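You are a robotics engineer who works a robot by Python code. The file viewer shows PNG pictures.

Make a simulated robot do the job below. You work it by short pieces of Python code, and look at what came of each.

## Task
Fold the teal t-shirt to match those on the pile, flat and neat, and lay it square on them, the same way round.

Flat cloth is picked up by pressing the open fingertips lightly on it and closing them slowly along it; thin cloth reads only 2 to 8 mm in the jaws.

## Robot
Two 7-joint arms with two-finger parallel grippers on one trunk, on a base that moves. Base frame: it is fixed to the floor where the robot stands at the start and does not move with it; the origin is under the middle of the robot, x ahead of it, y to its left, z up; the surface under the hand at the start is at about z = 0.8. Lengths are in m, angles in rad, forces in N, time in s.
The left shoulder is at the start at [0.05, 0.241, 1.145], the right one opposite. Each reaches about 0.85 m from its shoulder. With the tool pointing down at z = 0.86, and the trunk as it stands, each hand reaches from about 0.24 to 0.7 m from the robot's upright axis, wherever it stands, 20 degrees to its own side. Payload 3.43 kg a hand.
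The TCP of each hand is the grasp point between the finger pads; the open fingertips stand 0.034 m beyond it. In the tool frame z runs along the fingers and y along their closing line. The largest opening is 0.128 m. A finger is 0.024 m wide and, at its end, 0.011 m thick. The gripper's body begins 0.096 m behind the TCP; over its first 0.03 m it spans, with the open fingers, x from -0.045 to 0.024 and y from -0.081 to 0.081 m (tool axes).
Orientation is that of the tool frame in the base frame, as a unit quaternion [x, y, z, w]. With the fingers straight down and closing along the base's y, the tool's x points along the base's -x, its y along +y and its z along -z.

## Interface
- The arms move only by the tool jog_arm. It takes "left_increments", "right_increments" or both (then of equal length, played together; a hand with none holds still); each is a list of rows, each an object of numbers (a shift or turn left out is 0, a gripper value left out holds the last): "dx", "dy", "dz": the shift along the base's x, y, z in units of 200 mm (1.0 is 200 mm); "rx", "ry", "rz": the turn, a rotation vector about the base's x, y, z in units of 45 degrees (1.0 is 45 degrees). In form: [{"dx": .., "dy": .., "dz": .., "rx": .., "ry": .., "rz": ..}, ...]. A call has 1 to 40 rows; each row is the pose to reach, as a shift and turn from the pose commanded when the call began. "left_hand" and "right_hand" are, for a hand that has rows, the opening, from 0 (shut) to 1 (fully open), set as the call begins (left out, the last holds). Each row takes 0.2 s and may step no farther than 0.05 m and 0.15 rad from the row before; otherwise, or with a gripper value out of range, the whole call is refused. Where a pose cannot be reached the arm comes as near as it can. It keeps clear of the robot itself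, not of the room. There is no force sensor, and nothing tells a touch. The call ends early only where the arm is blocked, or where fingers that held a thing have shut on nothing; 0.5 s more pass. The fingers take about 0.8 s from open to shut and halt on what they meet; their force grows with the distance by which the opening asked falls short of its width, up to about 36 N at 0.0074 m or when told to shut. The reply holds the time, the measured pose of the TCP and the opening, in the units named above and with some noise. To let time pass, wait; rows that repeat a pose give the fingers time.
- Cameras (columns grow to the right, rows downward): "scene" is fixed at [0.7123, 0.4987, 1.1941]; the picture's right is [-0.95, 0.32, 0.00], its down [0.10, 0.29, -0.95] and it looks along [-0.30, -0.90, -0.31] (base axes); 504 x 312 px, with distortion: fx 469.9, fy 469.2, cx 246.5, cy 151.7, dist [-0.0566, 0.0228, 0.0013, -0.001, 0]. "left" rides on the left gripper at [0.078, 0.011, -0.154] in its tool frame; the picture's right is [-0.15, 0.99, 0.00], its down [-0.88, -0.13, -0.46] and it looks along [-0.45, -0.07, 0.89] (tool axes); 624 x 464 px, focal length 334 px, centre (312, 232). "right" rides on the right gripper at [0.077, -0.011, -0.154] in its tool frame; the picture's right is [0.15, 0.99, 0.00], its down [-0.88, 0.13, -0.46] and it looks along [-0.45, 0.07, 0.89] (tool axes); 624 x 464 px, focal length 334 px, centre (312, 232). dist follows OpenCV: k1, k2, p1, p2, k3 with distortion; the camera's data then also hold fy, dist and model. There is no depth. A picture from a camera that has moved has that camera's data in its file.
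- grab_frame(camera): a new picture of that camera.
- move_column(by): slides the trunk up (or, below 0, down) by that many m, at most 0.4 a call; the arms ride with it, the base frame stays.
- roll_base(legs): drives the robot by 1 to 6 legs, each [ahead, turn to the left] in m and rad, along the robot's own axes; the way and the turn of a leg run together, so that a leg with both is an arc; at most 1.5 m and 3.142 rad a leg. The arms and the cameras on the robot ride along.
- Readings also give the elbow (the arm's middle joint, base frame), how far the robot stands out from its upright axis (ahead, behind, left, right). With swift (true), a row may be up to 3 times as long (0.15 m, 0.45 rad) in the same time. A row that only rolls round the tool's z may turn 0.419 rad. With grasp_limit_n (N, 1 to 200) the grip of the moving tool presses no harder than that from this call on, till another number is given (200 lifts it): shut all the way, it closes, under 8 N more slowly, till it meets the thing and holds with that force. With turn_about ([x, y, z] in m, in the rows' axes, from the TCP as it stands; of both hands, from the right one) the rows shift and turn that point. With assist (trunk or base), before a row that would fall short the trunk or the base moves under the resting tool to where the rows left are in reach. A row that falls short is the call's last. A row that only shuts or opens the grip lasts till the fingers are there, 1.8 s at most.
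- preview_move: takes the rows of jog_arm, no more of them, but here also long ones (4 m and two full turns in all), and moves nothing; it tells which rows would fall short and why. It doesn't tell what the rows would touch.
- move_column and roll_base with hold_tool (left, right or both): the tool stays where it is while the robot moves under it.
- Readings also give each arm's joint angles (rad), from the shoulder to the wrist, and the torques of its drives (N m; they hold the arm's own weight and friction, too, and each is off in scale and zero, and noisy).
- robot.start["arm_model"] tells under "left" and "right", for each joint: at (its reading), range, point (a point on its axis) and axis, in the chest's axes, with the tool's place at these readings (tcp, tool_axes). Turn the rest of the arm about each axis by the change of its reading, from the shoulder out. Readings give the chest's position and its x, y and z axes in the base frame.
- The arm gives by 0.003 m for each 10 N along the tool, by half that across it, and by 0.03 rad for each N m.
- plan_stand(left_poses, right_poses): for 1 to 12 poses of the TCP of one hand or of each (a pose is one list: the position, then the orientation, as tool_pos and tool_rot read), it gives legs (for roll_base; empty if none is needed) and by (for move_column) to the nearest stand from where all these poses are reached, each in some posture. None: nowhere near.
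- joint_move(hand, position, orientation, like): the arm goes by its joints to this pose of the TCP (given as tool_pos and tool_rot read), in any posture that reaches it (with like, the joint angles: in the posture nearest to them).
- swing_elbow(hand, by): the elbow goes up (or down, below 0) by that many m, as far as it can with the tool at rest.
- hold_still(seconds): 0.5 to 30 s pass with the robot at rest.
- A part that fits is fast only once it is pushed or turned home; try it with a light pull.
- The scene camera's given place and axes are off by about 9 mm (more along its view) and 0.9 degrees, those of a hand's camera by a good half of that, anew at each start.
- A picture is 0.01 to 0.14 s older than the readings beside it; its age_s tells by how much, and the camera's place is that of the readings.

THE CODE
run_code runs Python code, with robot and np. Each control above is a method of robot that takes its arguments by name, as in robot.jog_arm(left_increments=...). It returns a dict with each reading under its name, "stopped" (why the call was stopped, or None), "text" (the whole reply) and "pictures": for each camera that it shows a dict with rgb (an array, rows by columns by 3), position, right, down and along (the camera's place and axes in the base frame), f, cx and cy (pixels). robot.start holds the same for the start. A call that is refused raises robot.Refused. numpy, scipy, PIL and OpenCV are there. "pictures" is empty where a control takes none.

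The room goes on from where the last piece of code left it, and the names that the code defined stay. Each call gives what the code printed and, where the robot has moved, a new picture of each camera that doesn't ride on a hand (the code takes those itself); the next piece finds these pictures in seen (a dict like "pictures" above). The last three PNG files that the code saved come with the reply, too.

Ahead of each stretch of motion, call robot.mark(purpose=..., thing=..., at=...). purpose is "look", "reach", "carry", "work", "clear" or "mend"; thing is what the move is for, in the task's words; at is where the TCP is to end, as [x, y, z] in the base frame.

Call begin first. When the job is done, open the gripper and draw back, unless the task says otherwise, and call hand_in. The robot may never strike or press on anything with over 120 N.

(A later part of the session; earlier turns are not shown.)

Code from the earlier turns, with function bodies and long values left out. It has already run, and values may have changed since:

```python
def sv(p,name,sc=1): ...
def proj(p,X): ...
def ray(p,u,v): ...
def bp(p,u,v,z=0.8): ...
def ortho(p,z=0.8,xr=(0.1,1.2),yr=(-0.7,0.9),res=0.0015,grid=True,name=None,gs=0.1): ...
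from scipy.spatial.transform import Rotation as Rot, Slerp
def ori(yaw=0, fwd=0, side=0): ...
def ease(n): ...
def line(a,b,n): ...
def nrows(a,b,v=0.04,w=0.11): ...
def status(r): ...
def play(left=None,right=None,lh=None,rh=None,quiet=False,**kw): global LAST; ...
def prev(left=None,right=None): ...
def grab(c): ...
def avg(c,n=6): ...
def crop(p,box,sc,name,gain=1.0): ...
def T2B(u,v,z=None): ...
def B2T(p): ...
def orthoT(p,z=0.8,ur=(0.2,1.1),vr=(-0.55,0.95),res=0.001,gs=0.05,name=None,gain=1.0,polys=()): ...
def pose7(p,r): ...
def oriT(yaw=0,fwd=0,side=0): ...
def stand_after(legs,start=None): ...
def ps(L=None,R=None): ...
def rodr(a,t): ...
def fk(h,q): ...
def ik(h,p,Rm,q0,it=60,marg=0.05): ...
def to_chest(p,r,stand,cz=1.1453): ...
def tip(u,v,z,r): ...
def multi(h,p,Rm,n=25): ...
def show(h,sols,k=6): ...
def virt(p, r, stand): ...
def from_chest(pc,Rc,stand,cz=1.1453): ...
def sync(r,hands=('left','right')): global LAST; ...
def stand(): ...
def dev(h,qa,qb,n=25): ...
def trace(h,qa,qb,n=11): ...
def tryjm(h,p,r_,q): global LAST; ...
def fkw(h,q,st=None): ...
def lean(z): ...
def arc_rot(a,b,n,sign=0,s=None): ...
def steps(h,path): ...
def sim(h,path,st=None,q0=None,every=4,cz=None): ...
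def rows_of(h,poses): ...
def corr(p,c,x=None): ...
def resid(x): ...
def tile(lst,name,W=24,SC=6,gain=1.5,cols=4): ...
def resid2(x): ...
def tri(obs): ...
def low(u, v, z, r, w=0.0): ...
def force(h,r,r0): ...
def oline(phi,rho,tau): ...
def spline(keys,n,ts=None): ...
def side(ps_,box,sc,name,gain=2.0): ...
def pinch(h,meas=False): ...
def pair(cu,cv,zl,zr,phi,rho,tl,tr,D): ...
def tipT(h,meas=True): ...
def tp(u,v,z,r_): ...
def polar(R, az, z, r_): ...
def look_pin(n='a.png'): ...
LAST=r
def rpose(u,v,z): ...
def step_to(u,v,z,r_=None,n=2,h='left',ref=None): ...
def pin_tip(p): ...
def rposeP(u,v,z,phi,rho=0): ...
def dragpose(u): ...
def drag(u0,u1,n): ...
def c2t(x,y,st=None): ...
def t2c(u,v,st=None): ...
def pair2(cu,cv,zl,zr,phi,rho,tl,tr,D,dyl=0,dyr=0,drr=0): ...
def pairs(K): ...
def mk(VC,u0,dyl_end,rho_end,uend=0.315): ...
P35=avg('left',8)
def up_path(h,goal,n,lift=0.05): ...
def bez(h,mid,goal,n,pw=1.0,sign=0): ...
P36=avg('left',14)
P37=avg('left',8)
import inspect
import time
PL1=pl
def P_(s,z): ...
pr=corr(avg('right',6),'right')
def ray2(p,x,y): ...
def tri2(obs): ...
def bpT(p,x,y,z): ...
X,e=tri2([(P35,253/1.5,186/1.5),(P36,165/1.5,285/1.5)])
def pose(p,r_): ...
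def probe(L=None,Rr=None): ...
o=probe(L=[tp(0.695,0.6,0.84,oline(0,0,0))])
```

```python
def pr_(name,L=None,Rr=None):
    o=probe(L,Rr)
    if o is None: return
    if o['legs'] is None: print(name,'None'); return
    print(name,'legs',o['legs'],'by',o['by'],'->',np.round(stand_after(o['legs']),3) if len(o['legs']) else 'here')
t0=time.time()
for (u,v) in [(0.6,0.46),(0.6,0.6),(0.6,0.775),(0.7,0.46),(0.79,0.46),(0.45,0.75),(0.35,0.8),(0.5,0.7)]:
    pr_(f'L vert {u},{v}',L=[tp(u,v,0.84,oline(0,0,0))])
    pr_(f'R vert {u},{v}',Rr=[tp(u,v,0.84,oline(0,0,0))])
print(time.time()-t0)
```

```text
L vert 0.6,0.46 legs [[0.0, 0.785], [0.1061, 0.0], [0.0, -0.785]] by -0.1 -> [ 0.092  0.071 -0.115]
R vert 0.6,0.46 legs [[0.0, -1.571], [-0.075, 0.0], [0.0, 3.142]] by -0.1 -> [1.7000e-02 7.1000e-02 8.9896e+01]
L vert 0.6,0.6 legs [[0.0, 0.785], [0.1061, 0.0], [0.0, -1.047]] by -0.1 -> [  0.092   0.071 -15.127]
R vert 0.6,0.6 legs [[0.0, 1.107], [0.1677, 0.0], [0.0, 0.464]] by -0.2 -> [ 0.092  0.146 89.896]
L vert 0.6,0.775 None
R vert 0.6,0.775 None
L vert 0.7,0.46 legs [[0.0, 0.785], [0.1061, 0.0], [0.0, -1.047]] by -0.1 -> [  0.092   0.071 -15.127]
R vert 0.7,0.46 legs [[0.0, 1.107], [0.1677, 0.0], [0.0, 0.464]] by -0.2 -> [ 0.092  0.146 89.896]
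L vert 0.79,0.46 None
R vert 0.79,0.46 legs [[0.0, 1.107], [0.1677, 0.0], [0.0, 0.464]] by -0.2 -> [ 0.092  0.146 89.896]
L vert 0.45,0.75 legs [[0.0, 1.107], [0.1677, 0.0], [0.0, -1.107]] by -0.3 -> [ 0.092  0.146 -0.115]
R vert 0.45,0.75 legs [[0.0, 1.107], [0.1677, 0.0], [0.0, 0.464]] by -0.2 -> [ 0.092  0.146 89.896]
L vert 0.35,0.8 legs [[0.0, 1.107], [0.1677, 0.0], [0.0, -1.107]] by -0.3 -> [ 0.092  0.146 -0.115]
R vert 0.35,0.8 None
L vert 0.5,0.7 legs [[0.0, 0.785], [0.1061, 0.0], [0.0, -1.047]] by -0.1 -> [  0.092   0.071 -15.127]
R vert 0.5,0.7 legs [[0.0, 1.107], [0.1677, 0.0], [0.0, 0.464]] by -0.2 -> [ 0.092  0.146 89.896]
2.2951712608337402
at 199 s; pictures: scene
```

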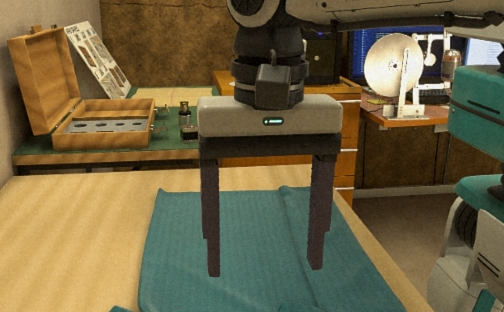

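```python
UAX=np.array(T2B(1,0,0))-np.array(T2B(0,0,0)); VAX=np.array(T2B(0,1,0))-np.array(T2B(0,0,0)); ZAX=np.array([0,0,1.])
def og(phi,pitch=0,yaw=0,roll=0):
    # pitch: fingers toward +v ; roll: fingers toward +u ; yaw about z last
    return Rot.from_rotvec(ZAX*np.radians(yaw))*Rot.from_rotvec(UAX*np.radians(pitch))*Rot.from_rotvec(-VAX*np.radians(roll))*oline(phi,0,0)
def dirT(r_): z=r_.apply([0,0,1]); return np.round([z@UAX,z@VAX,z[2]],2)
print(dirT(og(0,30)),dirT(og(0,0,0,30)),dirT(og(0,90,-45)))
def geo(h,p,r_,st,cz):
    pc,Rc=to_chest(p,r_,st,cz); w=pc-0.181*Rc[:,2]-0.055*Rc[:,2]
    return np.linalg.norm(w-np.array([0.05,0.2412*(1 if h=='left' else -1),0]))
qL0=np.array(LAST['left_joint angles']); qRr=np.array([1.6,0.75,-1.7,1.5,-1.5,1.45,0.0])
def key(name,h,p,r_,st,cz,q0):
    best=None
    for q7 in (-2,0,2):
        qq=np.array(q0); qq[6]=q7
        q,e=ik(h,*to_chest(p,r_,st,cz),qq,it=120)
        sc=e*1000+np.abs(q[:6]-np.array(q0)[:6]).sum()*0.3
        if best is None or sc<best[0]: best=(sc,q,e)
    _,q,e=best; pts=fk(h,q)[2]
    print(f'{name:16s}',h[0],'d %.3f'%geo(h,p,r_,st,cz),np.round(q,2),'e %.3f'%e,'elb',np.round(B2T(from_chest(pts[3],Rot.identity(),st,cz)[0]),2))
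    return q
for cz in (1.2276,1.12):
  print('cz',cz)
  key('A pick','left',*tp(0.755,0.18,0.801,og(90)),(0.13,0,0),cz,qL0)
  for ph in (90,-90): key(f'A pick {ph}','right',*tp(0.657,-0.29,0.801,og(ph)),(0.13,0,0),cz,qRr)
  for ph in (0,180):
    key(f'B pick {ph}','left',*tp(0.345,-0.28,0.803,og(ph)),(0.04,0,-5),cz,qL0)
    key(f'B pick {ph}','right',*tp(0.535,-0.285,0.803,og(ph)),(0.04,0,-5),cz,qRr)
    key(f'B lay {ph}','left',*tp(0.355,0.25,0.81,og(ph)),(0.04,0,38),cz,qL0)
    key(f'B lay {ph}','right',*tp(0.55,0.25,0.81,og(ph)),(0.04,0,38),cz,qRr)
    key(f'C touch {ph}','left',*tp(0.60,0.74,1.16,og(ph,85,-58)),(0.068,0.154,58),cz,qL0)
    key(f'C touch {ph}','right',*tp(0.79,0.74,1.16,og(ph,85,-35)),(0.068,0.154,58),cz,qRr)
    key(f'C end {ph}','left',*tp(0.60,0.46,0.85,og(ph,55,-40)),(0.068,0.154,58),cz,qL0)
    key(f'C end {ph}','right',*tp(0.79,0.46,0.85,og(ph,55,-10)),(0.068,0.154,58),cz,qRr)
```

```text
[ 0.    0.5  -0.87] [ 0.5  -0.   -0.87] [0.71 0.71 0.  ]
cz 1.2276
A pick           l d 0.599 [ 1.35  0.16 -1.73  0.53 -1.51  1.28  1.96] e 0.000 elb [0.48 0.27 1.16]
A pick 90        r d 0.504 [ 1.38  0.74 -1.78  1.33 -1.63  1.21 -0.95] e 0.000 elb [ 0.42 -0.44  1.18]
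A pick -90       r d 0.504 [ 1.39  0.74 -1.79  1.33 -1.63  1.21  2.19] e 0.000 elb [ 0.42 -0.44  1.18]
B pick 0         l d 0.587 [ 0.92 -0.35 -1.4   1.14 -2.29  1.6   1.61] e 0.078 elb [0.33 0.09 1.06]
B pick 0         r d 0.493 [ 1.39  0.67 -1.79  1.4  -1.66  1.22  0.67] e 0.000 elb [ 0.3  -0.44  1.18]
B lay 0          l d 0.450 [ 1.4   0.2  -1.85  1.62 -1.76  1.27  0.8 ] e 0.000 elb [0.14 0.44 1.17]
B lay 0          r d 0.541 [ 1.39  0.3  -1.77  1.1  -1.61  1.27  1.49] e 0.000 elb [ 0.51 -0.03  1.17]
C touch 0        l d 0.556 [ 1.41 -0.01 -1.44  0.99 -0.   -0.55  2.95] e 0.000 elb [0.07 0.57 1.18]
C touch 0        r d 0.565 [ 1.13  0.34 -0.5   0.86 -2.81  0.42  1.86] e 0.022 elb [0.53 0.25 1.12]
C end 0          l d 0.611 [ 1.18 -0.35 -1.84  1.12 -2.81  1.16  0.12] e 0.074 elb [0.13 0.48 1.11]
C end 0          r d 0.533 [ 0.82  1.13 -1.2   1.15 -0.76  0.38  0.41] e 0.000 elb [0.59 0.02 1.13]
B pick 180       l d 0.587 [ 1.14 -0.35 -1.66  1.11 -1.96  1.43 -1.42] e 0.080 elb [0.36 0.09 1.11]
B pick 180       r d 0.493 [ 1.39  0.67 -1.79  1.4  -1.66  1.22 -2.47] e 0.000 elb [ 0.3  -0.44  1.18]
B lay 180        l d 0.450 [ 1.41  0.2  -1.85  1.62 -1.75  1.27 -2.34] e 0.000 elb [0.14 0.44 1.17]
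B lay 180        r d 0.541 [ 1.39  0.3  -1.77  1.1  -1.61  1.27 -1.65] e 0.000 elb [ 0.51 -0.03  1.17]
C touch 180      l d 0.556 [ 1.94 -0.29 -2.52  0.94 -2.81  0.48 -2.34] e 0.023 elb [0.12 0.51 1.32]
C touch 180      r d 0.565 [ 1.13  0.34 -0.5   0.86 -2.81  0.42 -1.28] e 0.022 elb [0.52 0.25 1.12]
C end 180        l d 0.611 [ 1.2  -0.35 -1.88  1.14 -2.81  1.16 -2.95] e 0.074 elb [0.13 0.48 1.12]
C end 180        r d 0.533 [ 0.84  1.13 -1.25  1.15 -0.72  0.37 -2.75] e 0.000 elb [0.59 0.02 1.13]
cz 1.12
A pick           l d 0.580 [ 1.55  0.27 -1.75  0.77 -1.45  1.43  2.07] e 0.000 elb [0.48 0.3  1.11]
A pick 90        r d 0.482 [ 1.58  0.81 -1.75  1.46 -1.54  1.41 -0.93] e 0.000 elb [ 0.41 -0.45  1.12]
A pick -90       r d 0.482 [ 1.58  0.81 -1.73  1.46 -1.55  1.41  2.22] e 0.000 elb [ 0.41 -0.45  1.12]
B pick 0         l d 0.569 [ 1.34 -0.35 -1.52  1.22 -1.81  1.57  1.78] e 0.070 elb [0.38 0.09 1.06]
B pick 0         r d 0.470 [ 1.57  0.74 -1.71  1.52 -1.57  1.43  0.69] e 0.000 elb [ 0.29 -0.46  1.12]
B lay 0          l d 0.427 [ 1.59  0.24 -1.71  1.73 -1.58  1.43  0.82] e 0.000 elb [0.14 0.45 1.12]
B lay 0          r d 0.522 [ 1.57  0.36 -1.7   1.22 -1.53  1.45  1.53] e 0.000 elb [ 0.52 -0.05  1.12]
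C touch 0        l d 0.558 [ 1.6  -0.02 -1.37  0.98 -2.8   0.6  -0.46] e 0.000 elb [0.08 0.57 1.13]
C touch 0        r d 0.566 [ 1.64  0.52 -1.48  0.9  -2.7   0.49  2.66] e 0.000 elb [0.56 0.23 1.14]
C end 0          l d 0.580 [ 1.26 -0.35 -1.65  1.24 -2.81  1.34 -0.01] e 0.059 elb [0.14 0.49 1.03]
C end 0          r d 0.498 [ 1.24  1.3  -1.52  1.37 -0.97  0.43  0.8 ] e 0.000 elb [ 0.6  -0.    1.09]
B pick 180       l d 0.569 [ 1.32 -0.35 -1.5   1.21 -1.84  1.59 -1.36] e 0.076 elb [0.37 0.09 1.05]
B pick 180       r d 0.470 [ 1.57  0.74 -1.72  1.52 -1.56  1.42 -2.45] e 0.000 elb [ 0.29 -0.46  1.12]
B lay 180        l d 0.427 [ 1.59  0.24 -1.72  1.73 -1.57  1.43 -2.32] e 0.000 elb [0.14 0.45 1.12]
B lay 180        r d 0.522 [ 1.56  0.36 -1.68  1.22 -1.54  1.46 -1.61] e 0.000 elb [ 0.52 -0.05  1.11]
C touch 180      l d 0.558 [ 1.66 -0.01 -1.5   0.98 -2.77  0.58  2.8 ] e 0.000 elb [0.07 0.57 1.15]
C touch 180      r d 0.566 [ 1.75  0.52 -1.73  0.9  -2.68  0.44 -0.29] e 0.000 elb [0.56 0.23 1.17]
C end 180        l d 0.580 [ 1.39 -0.35 -1.8   1.28 -2.7   1.29 -2.95] e 0.065 elb [0.14 0.49 1.06]
C end 180        r d 0.498 [ 1.22  1.3  -1.49  1.37 -0.98  0.44 -2.34] e 0.000 elb [ 0.6  -0.    1.09]
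at 199 s; pictures: none, as the robot has not moved
```

```python
for (x,y) in [(105,325),(243,285),(170,280),(340,470)]:
    print([bpT(P35,x/1.5,y/1.5,z) for z in (0.08,0.15)])
crop(P36,(0,0,180,260),4,'a.png',1.5)
crop(PL1,(0,0,140,260),4,'b.png',1.5)
crop(P37,(0,0,180,260),4,'c.png',1.5)
print(robot.start['text'])
```

```text
[array([-0.129,  0.199,  0.08 ]), array([-0.098,  0.211,  0.15 ])]
[array([0.095, 0.181, 0.08 ]), array([0.11 , 0.194, 0.15 ])]
[array([-0.004,  0.231,  0.08 ]), array([0.018, 0.24 , 0.15 ])]
[array([ 0.091, -0.246,  0.08 ]), array([ 0.106, -0.201,  0.15 ])]
time: 0.0
left_tool_pos: [0.4728, 0.0539, 1.0377]
left_tool_rot: [0.0, 1.0, 0.0, 0.0]
left_width: 0.128
left_joint angles: [1.897, 0.318, -1.616, 1.468, -1.267, 1.66, -1.984]
left_joint torques: [12.89, -0.03, 5.4, -2.21, 0.24, -0.15, 0.04]
left_elbow: [0.335, 0.319, 1.2411]
right_tool_pos: [0.3039, -0.2151, 1.0888]
right_tool_rot: [0.0, 1.0, 0.001, 0.001]
right_width: 0.128
right_joint angles: [-0.251, 2.354, 0.747, 2.203, -0.752, 1.393, -2.183]
right_joint torques: [6.07, 4.57, 4.95, -4.09, 0.09, -0.01, -0.05]
right_elbow: [0.121, -0.451, 1.363]
trunk travel left (down, up): [-0.317, 0.084]
robot x, y, heading: [-0.0006, 0.0025, 0.001]
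stands out: [0.52, 0.28, 0.38, 0.52]
chest position: [0.0, -0.0001, 1.1453]
chest axes: [[1.0, 0.0, 0.0], [0.0, 1.0, 0.0], [0.0, 0.0, 1.0]]
at 199 s; pictures: a.png, b.png, c.png
```

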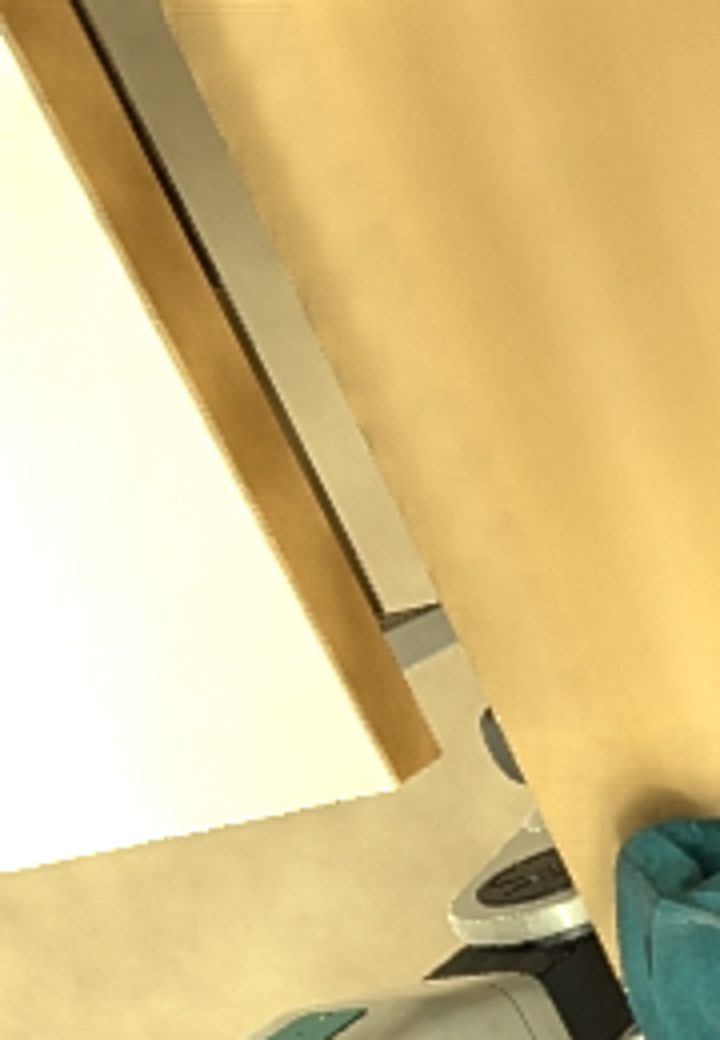

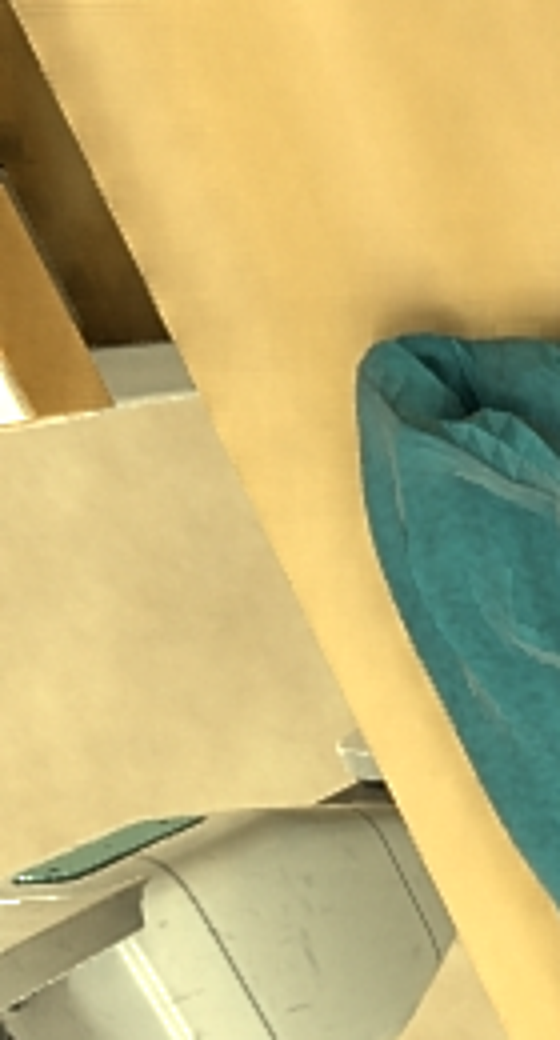

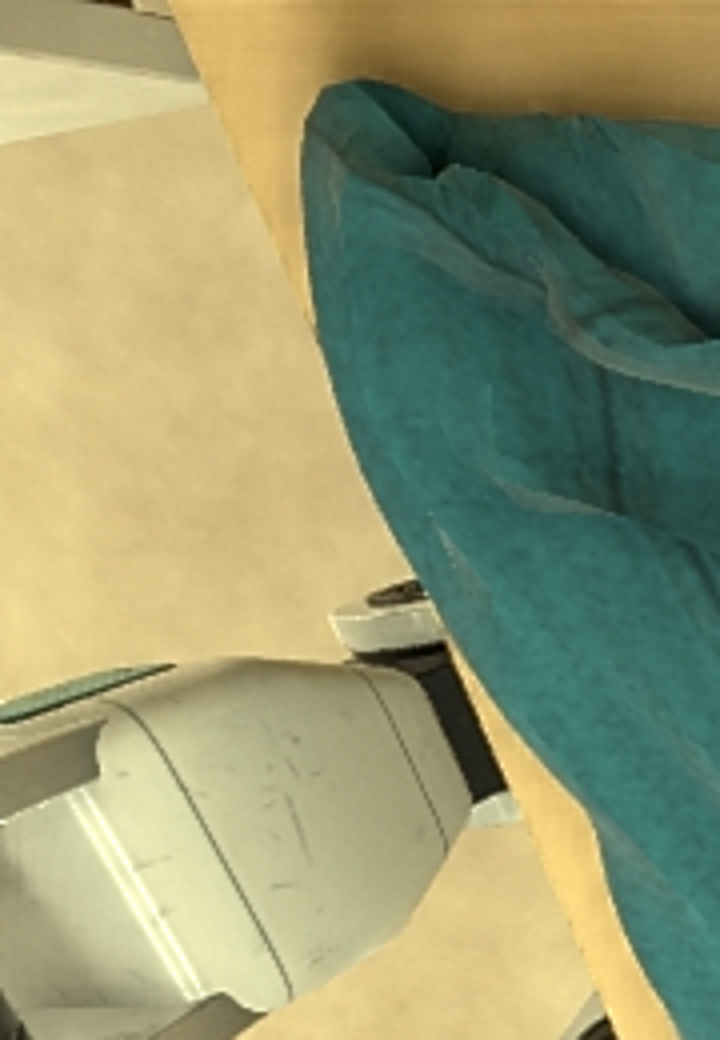

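```python
pr_('far right',Rr=[tp(0.3,-1.1,1.1,oline(0,0,0))])
pr_('far back',Rr=[tp(-1.2,-0.3,1.1,oline(0,0,0))])
pr_('left over counter',L=[tp(0.0,1.0,1.0,oline(0,0,0))])
pr_('left over counter2',L=[tp(-0.4,0.9,1.0,oline(0,0,0))])
pr_('left over counter3',L=[tp(-0.9,0.9,1.0,oline(0,0,0))])
for (p,x,y) in [(PL1,35,98),(PL1,35,86),(P37,10,33),(P37,50,26),(P36,105,165),(P36,100,154)]:
    print([bpT(p,x,y,z) for z in (0.0,0.08)])
# knee
print(tri2([(P37,97,156),(P36,140,234),(PL1,100,199)]))
print(tri2([(P37,100,148),(P36,135,218),(P35,178/1.5,378/1.5)]))
```

```text
far right legs [[0.0, -1.571], [0.45, 0.0], [0.0, 1.571]] by 0.0 -> [ 0.016 -0.454 -0.115]
far back legs [[-0.825, 0.0]] by 0.0 -> [-0.808 -0.002 -0.115]
left over counter None
left over counter2 legs [[0.0, -0.278], [-0.546, 0.0], [0.0, 0.278]] by 0.0 -> [-0.508  0.147 -0.115]
left over counter3 legs [[0.0, -0.244], [-0.9277, 0.0], [0.0, 0.244]] by -0.2 -> [-0.883  0.222 -0.115]
[array([-0.359,  0.373,  0.   ]), array([-0.297,  0.37 ,  0.08 ])]
[array([-0.341,  0.406,  0.   ]), array([-0.28 ,  0.401,  0.08 ])]
[array([-0.361,  0.461,  0.   ]), array([-0.301,  0.447,  0.08 ])]
[array([-0.241,  0.46 ,  0.   ]), array([-0.19 ,  0.446,  0.08 ])]
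[array([-0.206,  0.241,  0.   ]), array([-0.159,  0.254,  0.08 ])]
[array([-0.205,  0.279,  0.   ]), array([-0.158,  0.289,  0.08 ])]
(array([0.1335, 0.1878, 0.5925]), [0.0059, 0.0135, 0.0097])
(array([0.0777, 0.1896, 0.4829]), [0.012, 0.0093, 0.0028])
at 199 s; pictures: scene
```

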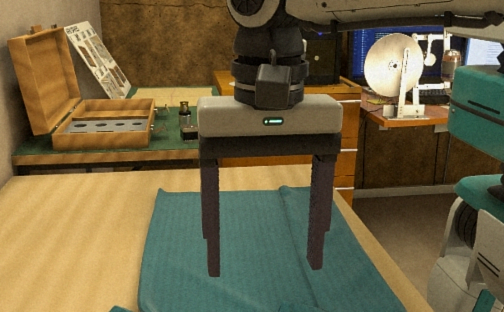

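```python
def corner(h):
    c,s=np.cos(np.radians(h)),abs(np.sin(np.radians(h)))
    return (0.28-(0.11*c+0.17*s)-0.01, 0.34-(0.11*s+0.17*c)-0.01, h)
def feas(h,p,r_,st,cz,seeds):
    for q0 in seeds:
        q,e=ik(h,*to_chest(p,r_,st,cz),q0,it=60)
        if e<1.5e-3: return q
    return None
def seeds_(h): 
    return [np.array([1.6,0.2,-1.5,0.9,a,b,c]) for a,b in ((-1.5,1.0),(-2.6,0.5),(0,-0.5)) for c in (-1.5,1.5)]
print('max d',max(np.linalg.norm(fk('left',np.array([1.6,0.2,-1.5,e,0,0,0]))[2][5]-np.array([0.05,0.2412,0])) for e in np.linspace(0.03,1,30)))
for e in (0.085,0.3,0.5,0.7): print(e,np.linalg.norm(fk('left',np.array([1.6,0.2,-1.5,e,0,0,0]))[2][5]-np.array([0.05,0.2412,0])))
for hd in (30,38,45,52,58,65):
    st=corner(hd); c,s=np.cos(np.radians(hd)),np.sin(np.radians(hd))
    SL=np.array([st[0]+0.05*c-0.241*s,st[1]+0.05*s+0.241*c]); SR=np.array([st[0]+0.05*c+0.241*s,st[1]+0.05*s-0.241*c])
    out=[]
    for S,u in ((SL,0.60),(SR,0.79)):
        out.append(S[1]+np.sqrt(0.865**2-(u-S[0])**2))
    print(hd,np.round(st,3),'SL',SL.round(3),'SR',SR.round(3),'vmax',np.round(out,3))
```

```text
max d 0.6112872254446091
0.085 0.6111274572432472
0.3 0.6090999086981829
0.5 0.6009004593911257
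0.7 0.5866987229025106
30 [ 0.09   0.128 30.   ] SL [0.013 0.361] SR [ 0.254 -0.056] vmax [0.996 0.623]
38 [ 0.079  0.128 38.   ] SL [-0.03   0.349] SR [ 0.266 -0.031] vmax [0.941 0.658]
45 [ 0.072  0.132 45.   ] SL [-0.063  0.338] SR [ 0.278 -0.003] vmax [0.893 0.694]
52 [ 0.068  0.139 52.   ] SL [-0.091  0.326] SR [0.289 0.03 ] vmax [0.847 0.735]
58 [ 0.068  0.147 58.   ] SL [-0.11   0.317] SR [0.298 0.061] vmax [0.81  0.773]
65 [ 0.069  0.158 65.   ] SL [-0.128  0.306] SR [0.309 0.102] vmax [0.773 0.821]
at 199 s; pictures: none, as the robot has not moved
```

```python
qa=np.array(LAST['right_joint angles']); st0=stand(); cz0=LAST['chest position'][2]
for (u,v,z) in [(0.55,-0.30,0.92),(0.50,-0.32,0.95),(0.45,-0.35,0.97),(0.42,-0.36,0.95),(0.40,-0.42,0.98)]:
    for q1 in (1.4,1.8,2.1):
        q0=np.array([q1,0.9,-1.7-(q1-1.4),1.5,-1.5,1.3,-0.9])
        p,r_=tp(u,v,z,og(90))
        qb,e=ik('right',*to_chest(p,r_,st0,cz0),q0)
        print((u,v,z),np.round(qb,2),'e %.3f'%e,'dev',np.round(dev('right',qa,qb),3))
qb,e=ik('right',*to_chest(*tp(0.50,-0.32,0.95,og(90)),st0,cz0),np.array([1.8,0.9,-2.1,1.5,-1.5,1.3,-0.9]))
trace('right',qa,qb)
```

```text
(0.55, -0.3, 0.92) [ 1.56  0.81 -1.68  1.42 -1.56  1.46 -0.96] e 0.000 dev [0.126 0.062]
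(0.55, -0.3, 0.92) [ 1.78  0.76 -2.02  1.42 -1.37  1.3  -0.97] e 0.000 dev [0.115 0.072]
(0.55, -0.3, 0.92) [ 1.9   0.71 -2.23  1.42 -1.24  1.19 -1.  ] e 0.000 dev [0.108 0.079]
(0.5, -0.32, 0.95) [ 1.63  0.98 -1.67  1.66 -1.54  1.52 -0.89] e 0.000 dev [0.113 0.051]
(0.5, -0.32, 0.95) [ 1.89  0.94 -2.03  1.66 -1.4   1.36 -0.91] e 0.000 dev [0.106 0.06 ]
(0.5, -0.32, 0.95) [ 2.05  0.88 -2.27  1.66 -1.29  1.24 -0.94] e 0.000 dev [0.098 0.067]
(0.45, -0.35, 0.97) [ 1.67  1.17 -1.65  1.85 -1.53  1.57 -0.89] e 0.000 dev [0.111 0.021]
(0.45, -0.35, 0.97) [ 1.99  1.13 -2.06  1.85 -1.43  1.43 -0.9 ] e 0.000 dev [0.107 0.031]
(0.45, -0.35, 0.97) [ 2.2   1.07 -2.33  1.85 -1.34  1.31 -0.93] e 0.000 dev [0.101 0.039]
(0.42, -0.36, 0.95) [ 1.64  1.27 -1.67  1.96 -1.57  1.53 -0.88] e 0.000 dev [0.114 0.024]
(0.42, -0.36, 0.95) [ 1.99  1.24 -2.09  1.96 -1.49  1.41 -0.88] e 0.000 dev [0.112 0.034]
(0.42, -0.36, 0.95) [ 2.23  1.17 -2.39  1.96 -1.42  1.3  -0.9 ] e 0.000 dev [0.106 0.042]
(0.4, -0.42, 0.98) [ 1.7   1.43 -1.63  1.94 -1.53  1.62 -1.06] e 0.000 dev [0.073 0.   ]
(0.4, -0.42, 0.98) [ 2.1   1.41 -2.08  1.94 -1.49  1.56 -1.06] e 0.000 dev [0.078 0.004]
(0.4, -0.42, 0.98) [ 2.4   1.37 -2.42  1.94 -1.44  1.49 -1.07] e 0.000 dev [0.076 0.015]
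0.0 elbow [ 0.17 -0.5   0.13] wrist [ 0.39 -0.36 -0.01] tcp [ 0.4  -0.36 -0.25] z [ 0.05  0.   -1.  ] cam [ 0.38 -0.28 -0.09]
0.1 elbow [ 0.12 -0.52  0.12] wrist [ 0.37 -0.42 -0.  ] tcp [ 0.4  -0.42 -0.24] z [ 0.09  0.01 -1.  ] cam [ 0.39 -0.34 -0.08]
0.2 elbow [ 0.08 -0.54  0.09] wrist [ 0.36 -0.46 -0.01] tcp [ 0.38 -0.45 -0.24] z [ 0.11  0.06 -0.99] cam [ 0.38 -0.38 -0.08]
0.3 elbow [ 0.06 -0.55  0.06] wrist [ 0.34 -0.49 -0.03] tcp [ 0.37 -0.46 -0.26] z [ 0.12  0.14 -0.98] cam [ 0.38 -0.4  -0.09]
0.4 elbow [ 0.06 -0.55  0.02] wrist [ 0.35 -0.5  -0.05] tcp [ 0.37 -0.44 -0.28] z [ 0.12  0.23 -0.97] cam [ 0.38 -0.4  -0.11]
0.5 elbow [ 0.08 -0.55 -0.01] wrist [ 0.36 -0.48 -0.07] tcp [ 0.39 -0.41 -0.3 ] z [ 0.1   0.32 -0.94] cam [ 0.39 -0.39 -0.13]
0.6 elbow [ 0.11 -0.54 -0.03] wrist [ 0.39 -0.46 -0.09] tcp [ 0.4  -0.37 -0.31] z [ 0.06  0.37 -0.93] cam [ 0.41 -0.36 -0.13]
0.7 elbow [ 0.14 -0.53 -0.04] wrist [ 0.42 -0.42 -0.08] tcp [ 0.42 -0.33 -0.3 ] z [ 0.01  0.36 -0.93] cam [ 0.43 -0.32 -0.13]
0.8 elbow [ 0.18 -0.52 -0.02] wrist [ 0.45 -0.38 -0.07] tcp [ 0.44 -0.31 -0.29] z [-0.02  0.3  -0.95] cam [ 0.45 -0.28 -0.12]
0.9 elbow [ 0.22 -0.5   0.01] wrist [ 0.47 -0.34 -0.04] tcp [ 0.46 -0.3  -0.28] z [-0.03  0.18 -0.98] cam [ 0.46 -0.25 -0.11]
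1.0 elbow [ 0.24 -0.48  0.05] wrist [ 0.48 -0.32 -0.01] tcp [ 0.48 -0.32 -0.24] z [ 0.  0. -1.] cam [ 0.47 -0.24 -0.09]
at 199 s; pictures: none, as the robot has not moved
```

```python
p,r_=tp(0.49,-0.33,0.93,og(90))
qb,e=ik('right',*to_chest(p,r_,st0,cz0),np.array([1.5,0.9,-1.7,1.5,-1.5,1.3,-0.9]))
print(np.round(qb,2),e,dev('right',qa,qb))
robot.mark(purpose='reach',thing='teal t-shirt, far hem corner and far sleeve',at=[float(x) for x in tip(0.657,-0.288,0.801,og(90))])
ok=tryjm('right',p,r_,qb)
```

```text
[ 1.62  1.02 -1.72  1.7  -1.56  1.46 -0.9 ] 8.673874001099722e-05 (np.float64(0.11468843604237863), np.float64(0.04277650096066288))
t 204.1 stopped None
left [0.5622 0.1144 0.9727] err [-0.     -0.0004 -0.0013] rot err 0.003 w 0.0937 q [1.63, 0.712, -1.728, 1.541, -1.52, 1.452, 2.391]
right [ 0.4179 -0.4176  0.9643] err [-0.0001 -0.0002  0.0003] rot err 0.005 w 0.0354 q [1.597, 1.025, -1.702, 1.693, -1.567, 1.461, -0.902]
at 204 s; pictures: scene
```

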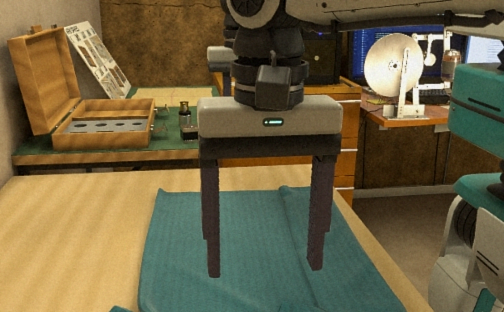

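```python
print(stand_after([[0.11,-0.12]]))
r=robot.roll_base(legs=[[0.11,-0.12]]); sync(r); print(r['stopped'],stand(),tipT('left'),tipT('right'))
pl=corr(avg('left',6),'left'); pr=corr(avg('right',6),'right')
orthoT(pl,z=0.804,ur=(0.45,0.90),vr=(0.0,0.35),res=0.0005,gs=0.05,name='ol.png',gain=1.6)
orthoT(pr,z=0.803,ur=(0.30,0.80),vr=(-0.45,-0.15),res=0.0005,gs=0.05,name='or.png',gain=1.2)
```

```text
[ 0.127 -0.011 -6.991]
None [ 0.12384644 -0.01137803 -6.86603214] [0.66171134 0.14900311 0.93900014] [ 0.55582774 -0.39118007  0.92980034]
at 206 s; pictures: scene, ol.png, or.png
```

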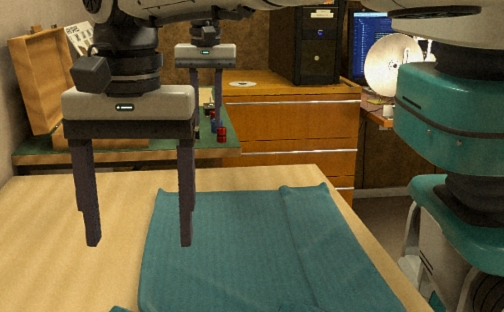

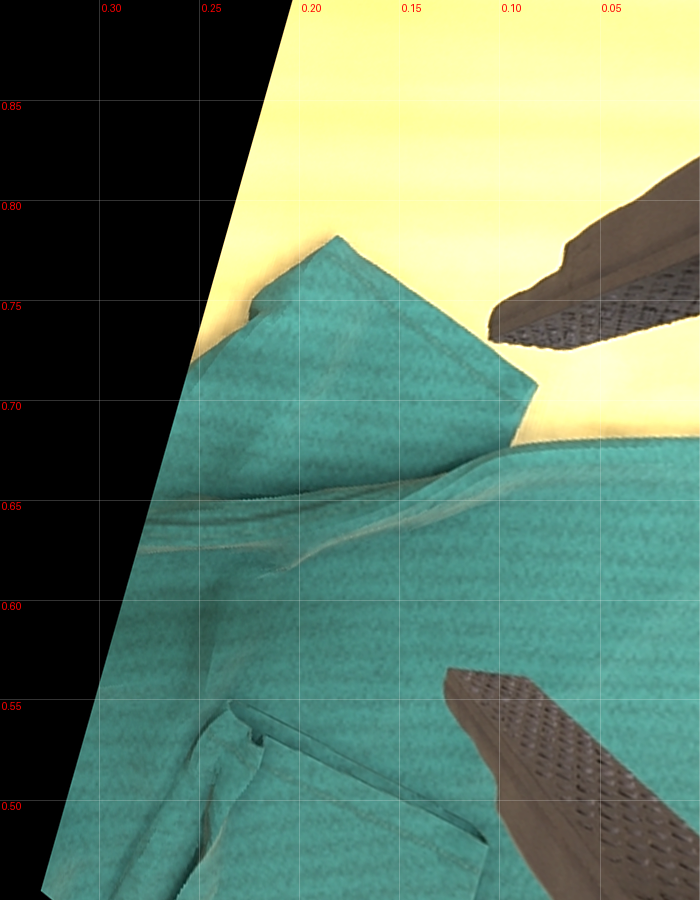

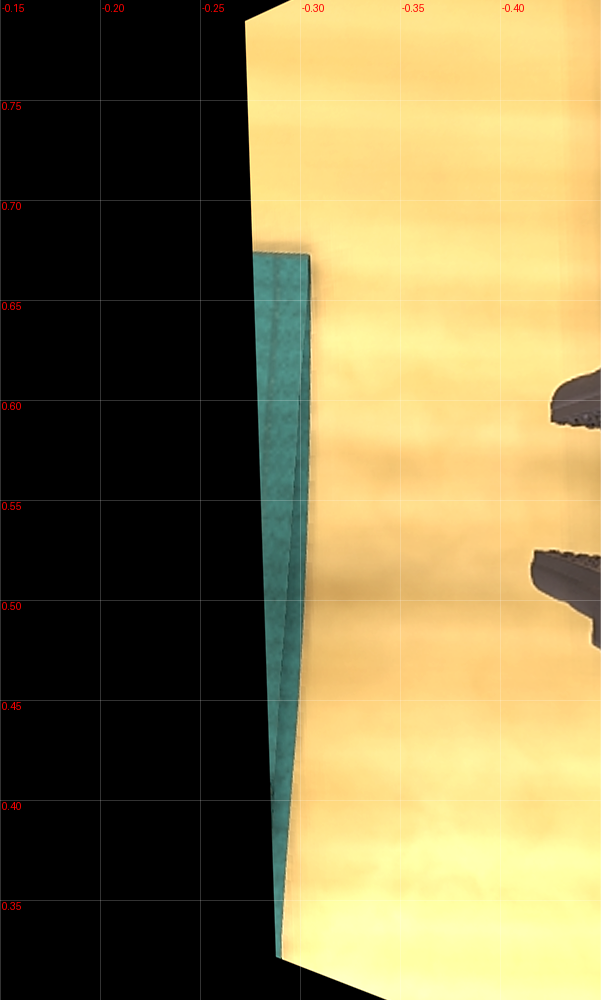

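```python
r90=og(90)
LA=(0.757,0.181); RA=(0.655,-0.284)
gl=tp(*LA,0.822,r90); gr=tp(*RA,0.822,r90)
pL=bez('left',tip(LA[0],LA[1],0.93,r90),gl,7); pR=bez('right',tip(RA[0],RA[1],0.93,r90),gr,7)
print(steps('left',pL),steps('right',pR))
zs=(0.812,0.806,0.803,0.8012)
pL+=[tp(*LA,z,r90) for z in zs]; pR+=[tp(*RA,z,r90) for z in zs]
t=prev(left=pL,right=pR); print(t)
if t.startswith('every row'):
    r=play(left=pL,right=pR,lh=0.044/0.128,rh=0.04/0.128)
    print(tipT('left'),tipT('right'))
    pl=corr(avg('left',4),'left'); pr=corr(avg('right',4),'right')
    sv(pl,'l.png',1.3); sv(pr,'r.png',1.3)
```

```text
(np.float64(0.028), 0.022) (np.float64(0.035), 0.021)
every row is in reach
t 208.5 stopped None
left [0.7777 0.0331 0.8378] err [ 0.0001 -0.0001  0.0026] rot err 0.003 w 0.044 q [1.356, 0.429, -1.731, 0.792, -1.536, 1.255, 2.065]
right [ 0.5888 -0.4041  0.8367] err [ 0.     -0.0003  0.0015] rot err 0.004 w 0.0394 q [1.349, 0.489, -1.723, 1.134, -1.644, 1.26, -1.018]
[0.75719139 0.1808932  0.80380014] [ 0.65499223 -0.28433633  0.80270014]
at 209 s; pictures: scene, l.png, r.png
```

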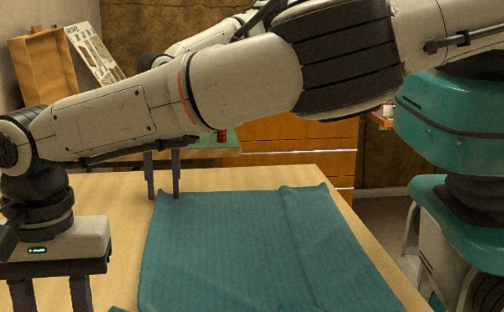

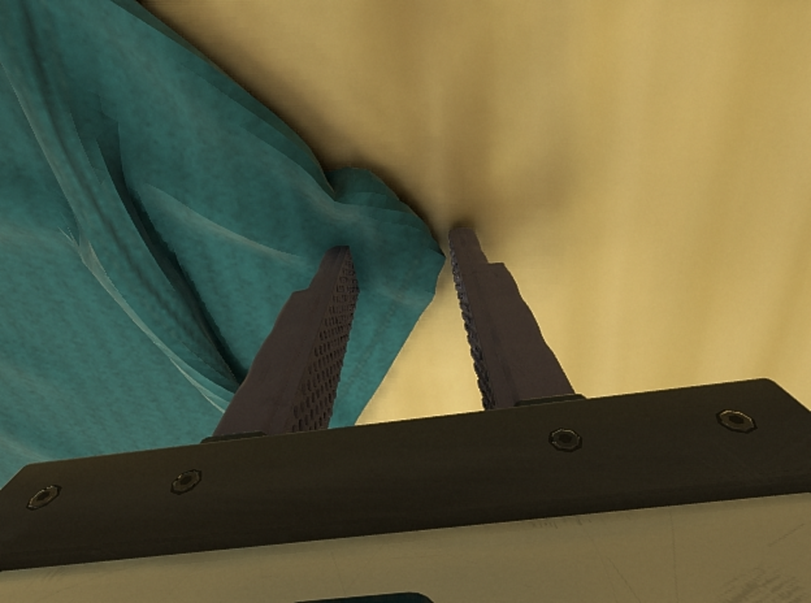

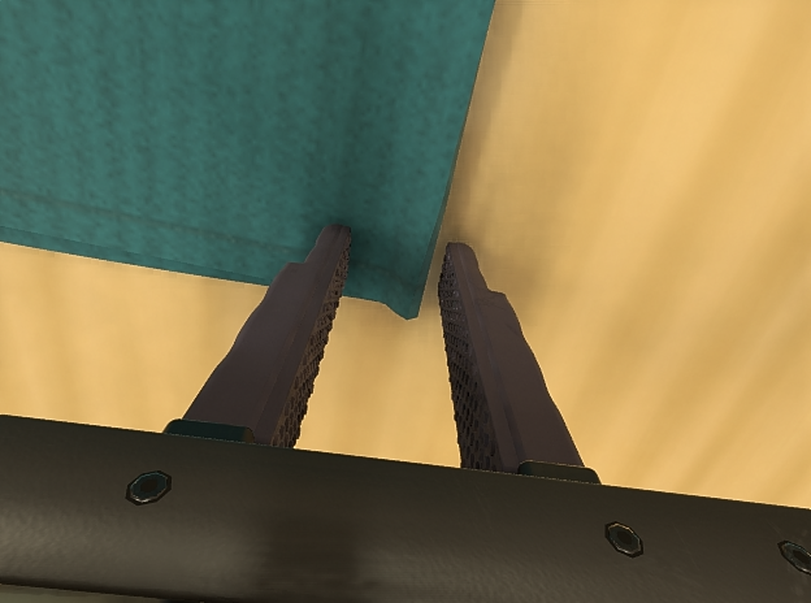

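```python
r=play(left=[tp(*LA,0.8018,r90)],right=[tp(*RA,0.8012,r90)],lh=0,rh=0,grasp_limit_n=7.5)
pl=corr(avg('left',3),'left'); pr=corr(avg('right',3),'right')
crop(pl,(170,100,450,320),3,'l.png',1.5); crop(pr,(170,100,450,320),3,'r.png',1.5)
```

```text
t 212.2 stopped None
left [0.7773 0.0331 0.8382] err [-0.0003 -0.0001  0.0024] rot err 0.005 w 0.0054 q [1.356, 0.431, -1.731, 0.798, -1.539, 1.255, 2.068]
right [ 0.5881 -0.403   0.8369] err [-0.0007  0.0008  0.0017] rot err 0.004 w 0.0041 q [1.349, 0.494, -1.723, 1.147, -1.649, 1.255, -1.012]
at 212 s; pictures: scene, l.png, r.png
```

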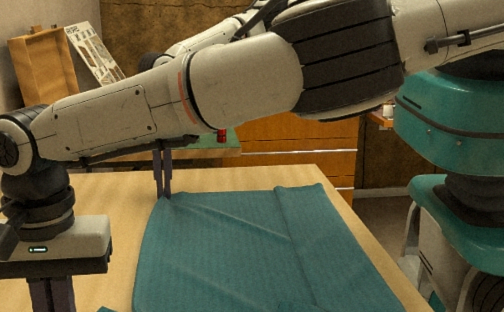

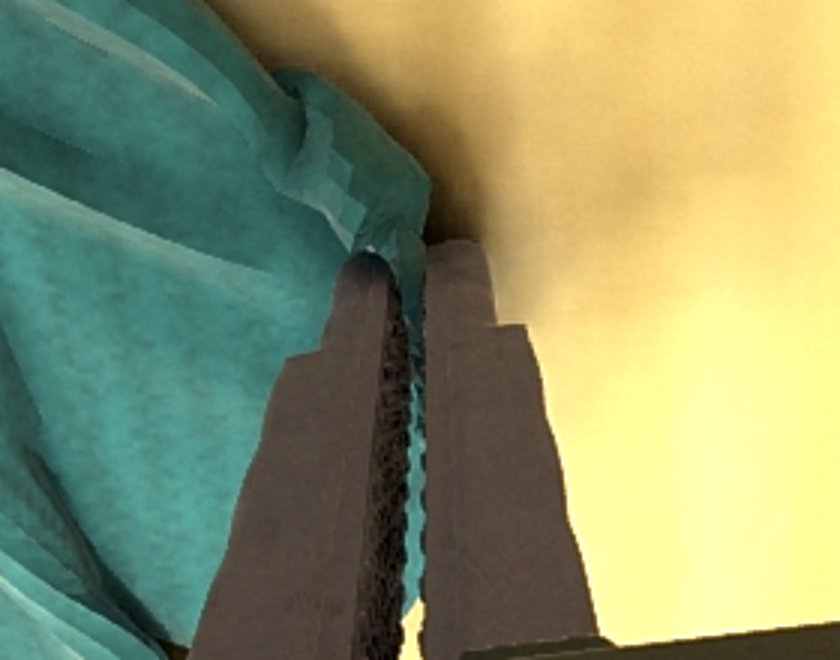

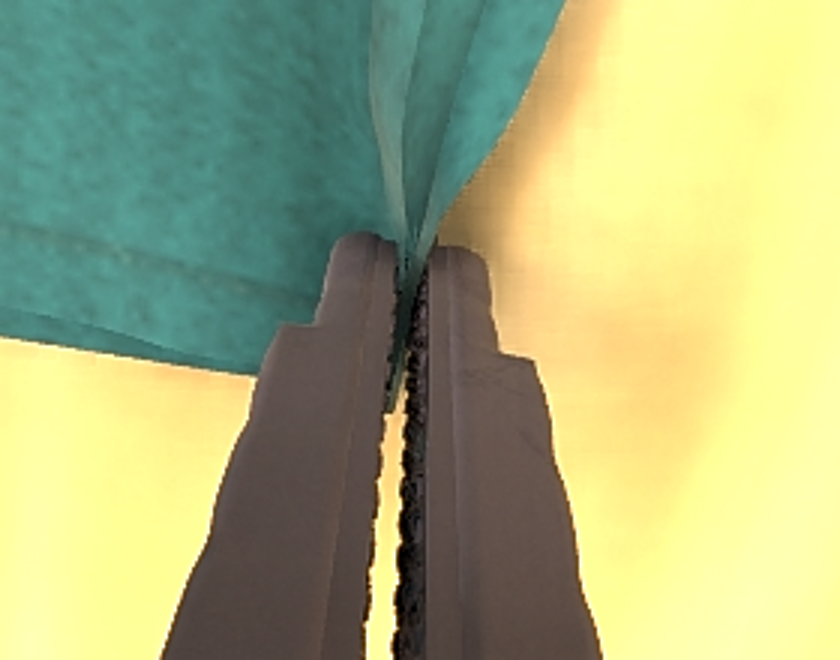

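```python
robot.mark(purpose='work',thing='teal t-shirt, fold the far side in',at=[float(x) for x in tip(0.42,0.2,0.81,r90)])
pL=[tp(LA[0]-du,LA[1]+dv,z,r90) for du,dv,z in ((0,0,0.807),(0.002,0.001,0.82),(0.006,0.003,0.838))]
pR=[tp(RA[0]-du,RA[1],z,r90) for du,z in ((0,0.806),(0.002,0.815),(0.005,0.828))]
r=play(left=pL,right=pR)
psn=corr(avg('scene',4),'scene'); pl=corr(avg('left',4),'left'); pr=corr(avg('right',4),'right')
orthoT(psn,z=0.804,ur=(0.25,0.80),vr=(-0.4,0.15),res=0.0006,gs=0.05,name='os.png',gain=1.2)
sv(pl,'l.png',1.3); sv(pr,'r.png',1.3)
```

```text
t 213.3 stopped None
left [0.7723 0.0383 0.8733] err [-0.      0.001   0.0013] rot err 0.004 w 0.0051 q [1.422, 0.504, -1.728, 0.935, -1.541, 1.307, 2.126]
right [ 0.5831 -0.4026  0.8617] err [-0.0008  0.0002 -0.0003] rot err 0.003 w 0.0041 q [1.393, 0.532, -1.712, 1.225, -1.642, 1.3, -0.979]
at 214 s; pictures: scene, os.png, l.png, r.png
```

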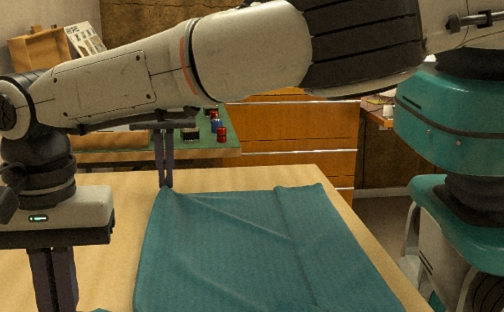

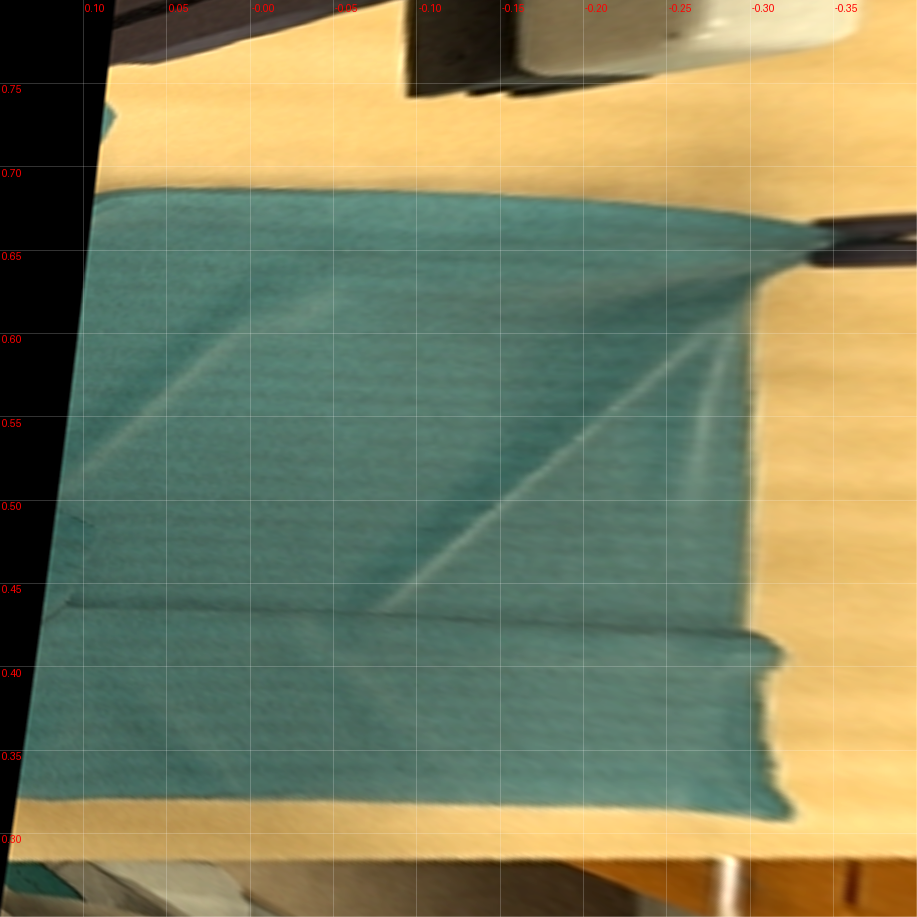

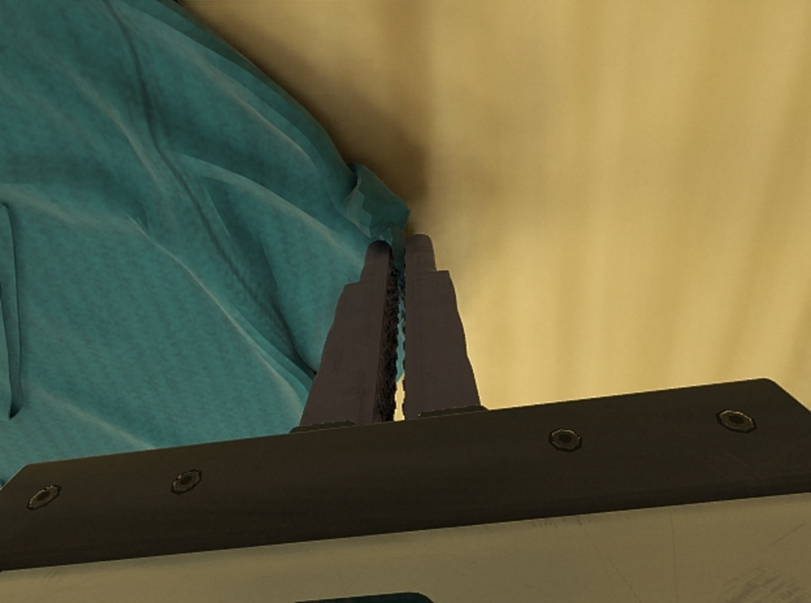

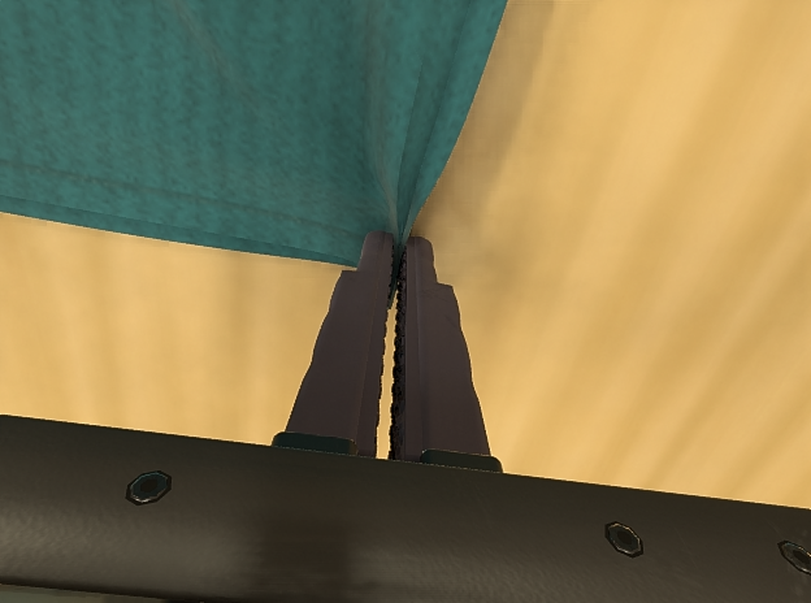

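```python
KL=[(0.751,0.184,0.838),(0.71,0.19,0.895),(0.66,0.194,0.947),(0.622,0.195,0.974)]
KR=[(0.650,-0.284,0.828),(0.637,-0.285,0.841),(0.624,-0.287,0.852),(0.612,-0.289,0.858)]
n=8
pL=[tp(*k,r90) for k in spline(KL,n)]; pR=[tp(*k,r90) for k in spline(KR,n)]
print(steps('left',pL),steps('right',pR))
r=play(left=pL,right=pR)
r=robot.roll_base(legs=[[-0.06,0.0]]); sync(r); print(r['stopped'],stand(),tipT('left'),tipT('right'),r['left_width'],r['right_width'])
psn=corr(avg('scene',4),'scene'); pl=corr(avg('left',4),'left'); pr=corr(avg('right',4),'right')
sv(psn,'s.png',2); sv(pl,'l.png',1.3); sv(pr,'r.png',1.3)
```

```text
(np.float64(0.035), 0.0) (np.float64(0.008), 0.0)
t 216.0 stopped None
left [0.6471 0.0726 1.0085] err [-0.0007 -0.0001  0.0005] rot err 0.003 w 0.0051 q [1.705, 0.911, -1.703, 1.759, -1.497, 1.529, 2.531]
right [ 0.5454 -0.4006  0.892 ] err [-0.0002 -0.0001  0.    ] rot err 0.004 w 0.0041 q [1.47, 0.665, -1.745, 1.471, -1.63, 1.326, -0.871]
None [ 6.32866912e-02 -3.79403718e-03 -6.87869660e+00] [0.56120505 0.20178093 0.97490014] [ 0.55148007 -0.28175409  0.85840027] 0.0051 0.0041
at 218 s; pictures: scene, s.png, l.png, r.png
```

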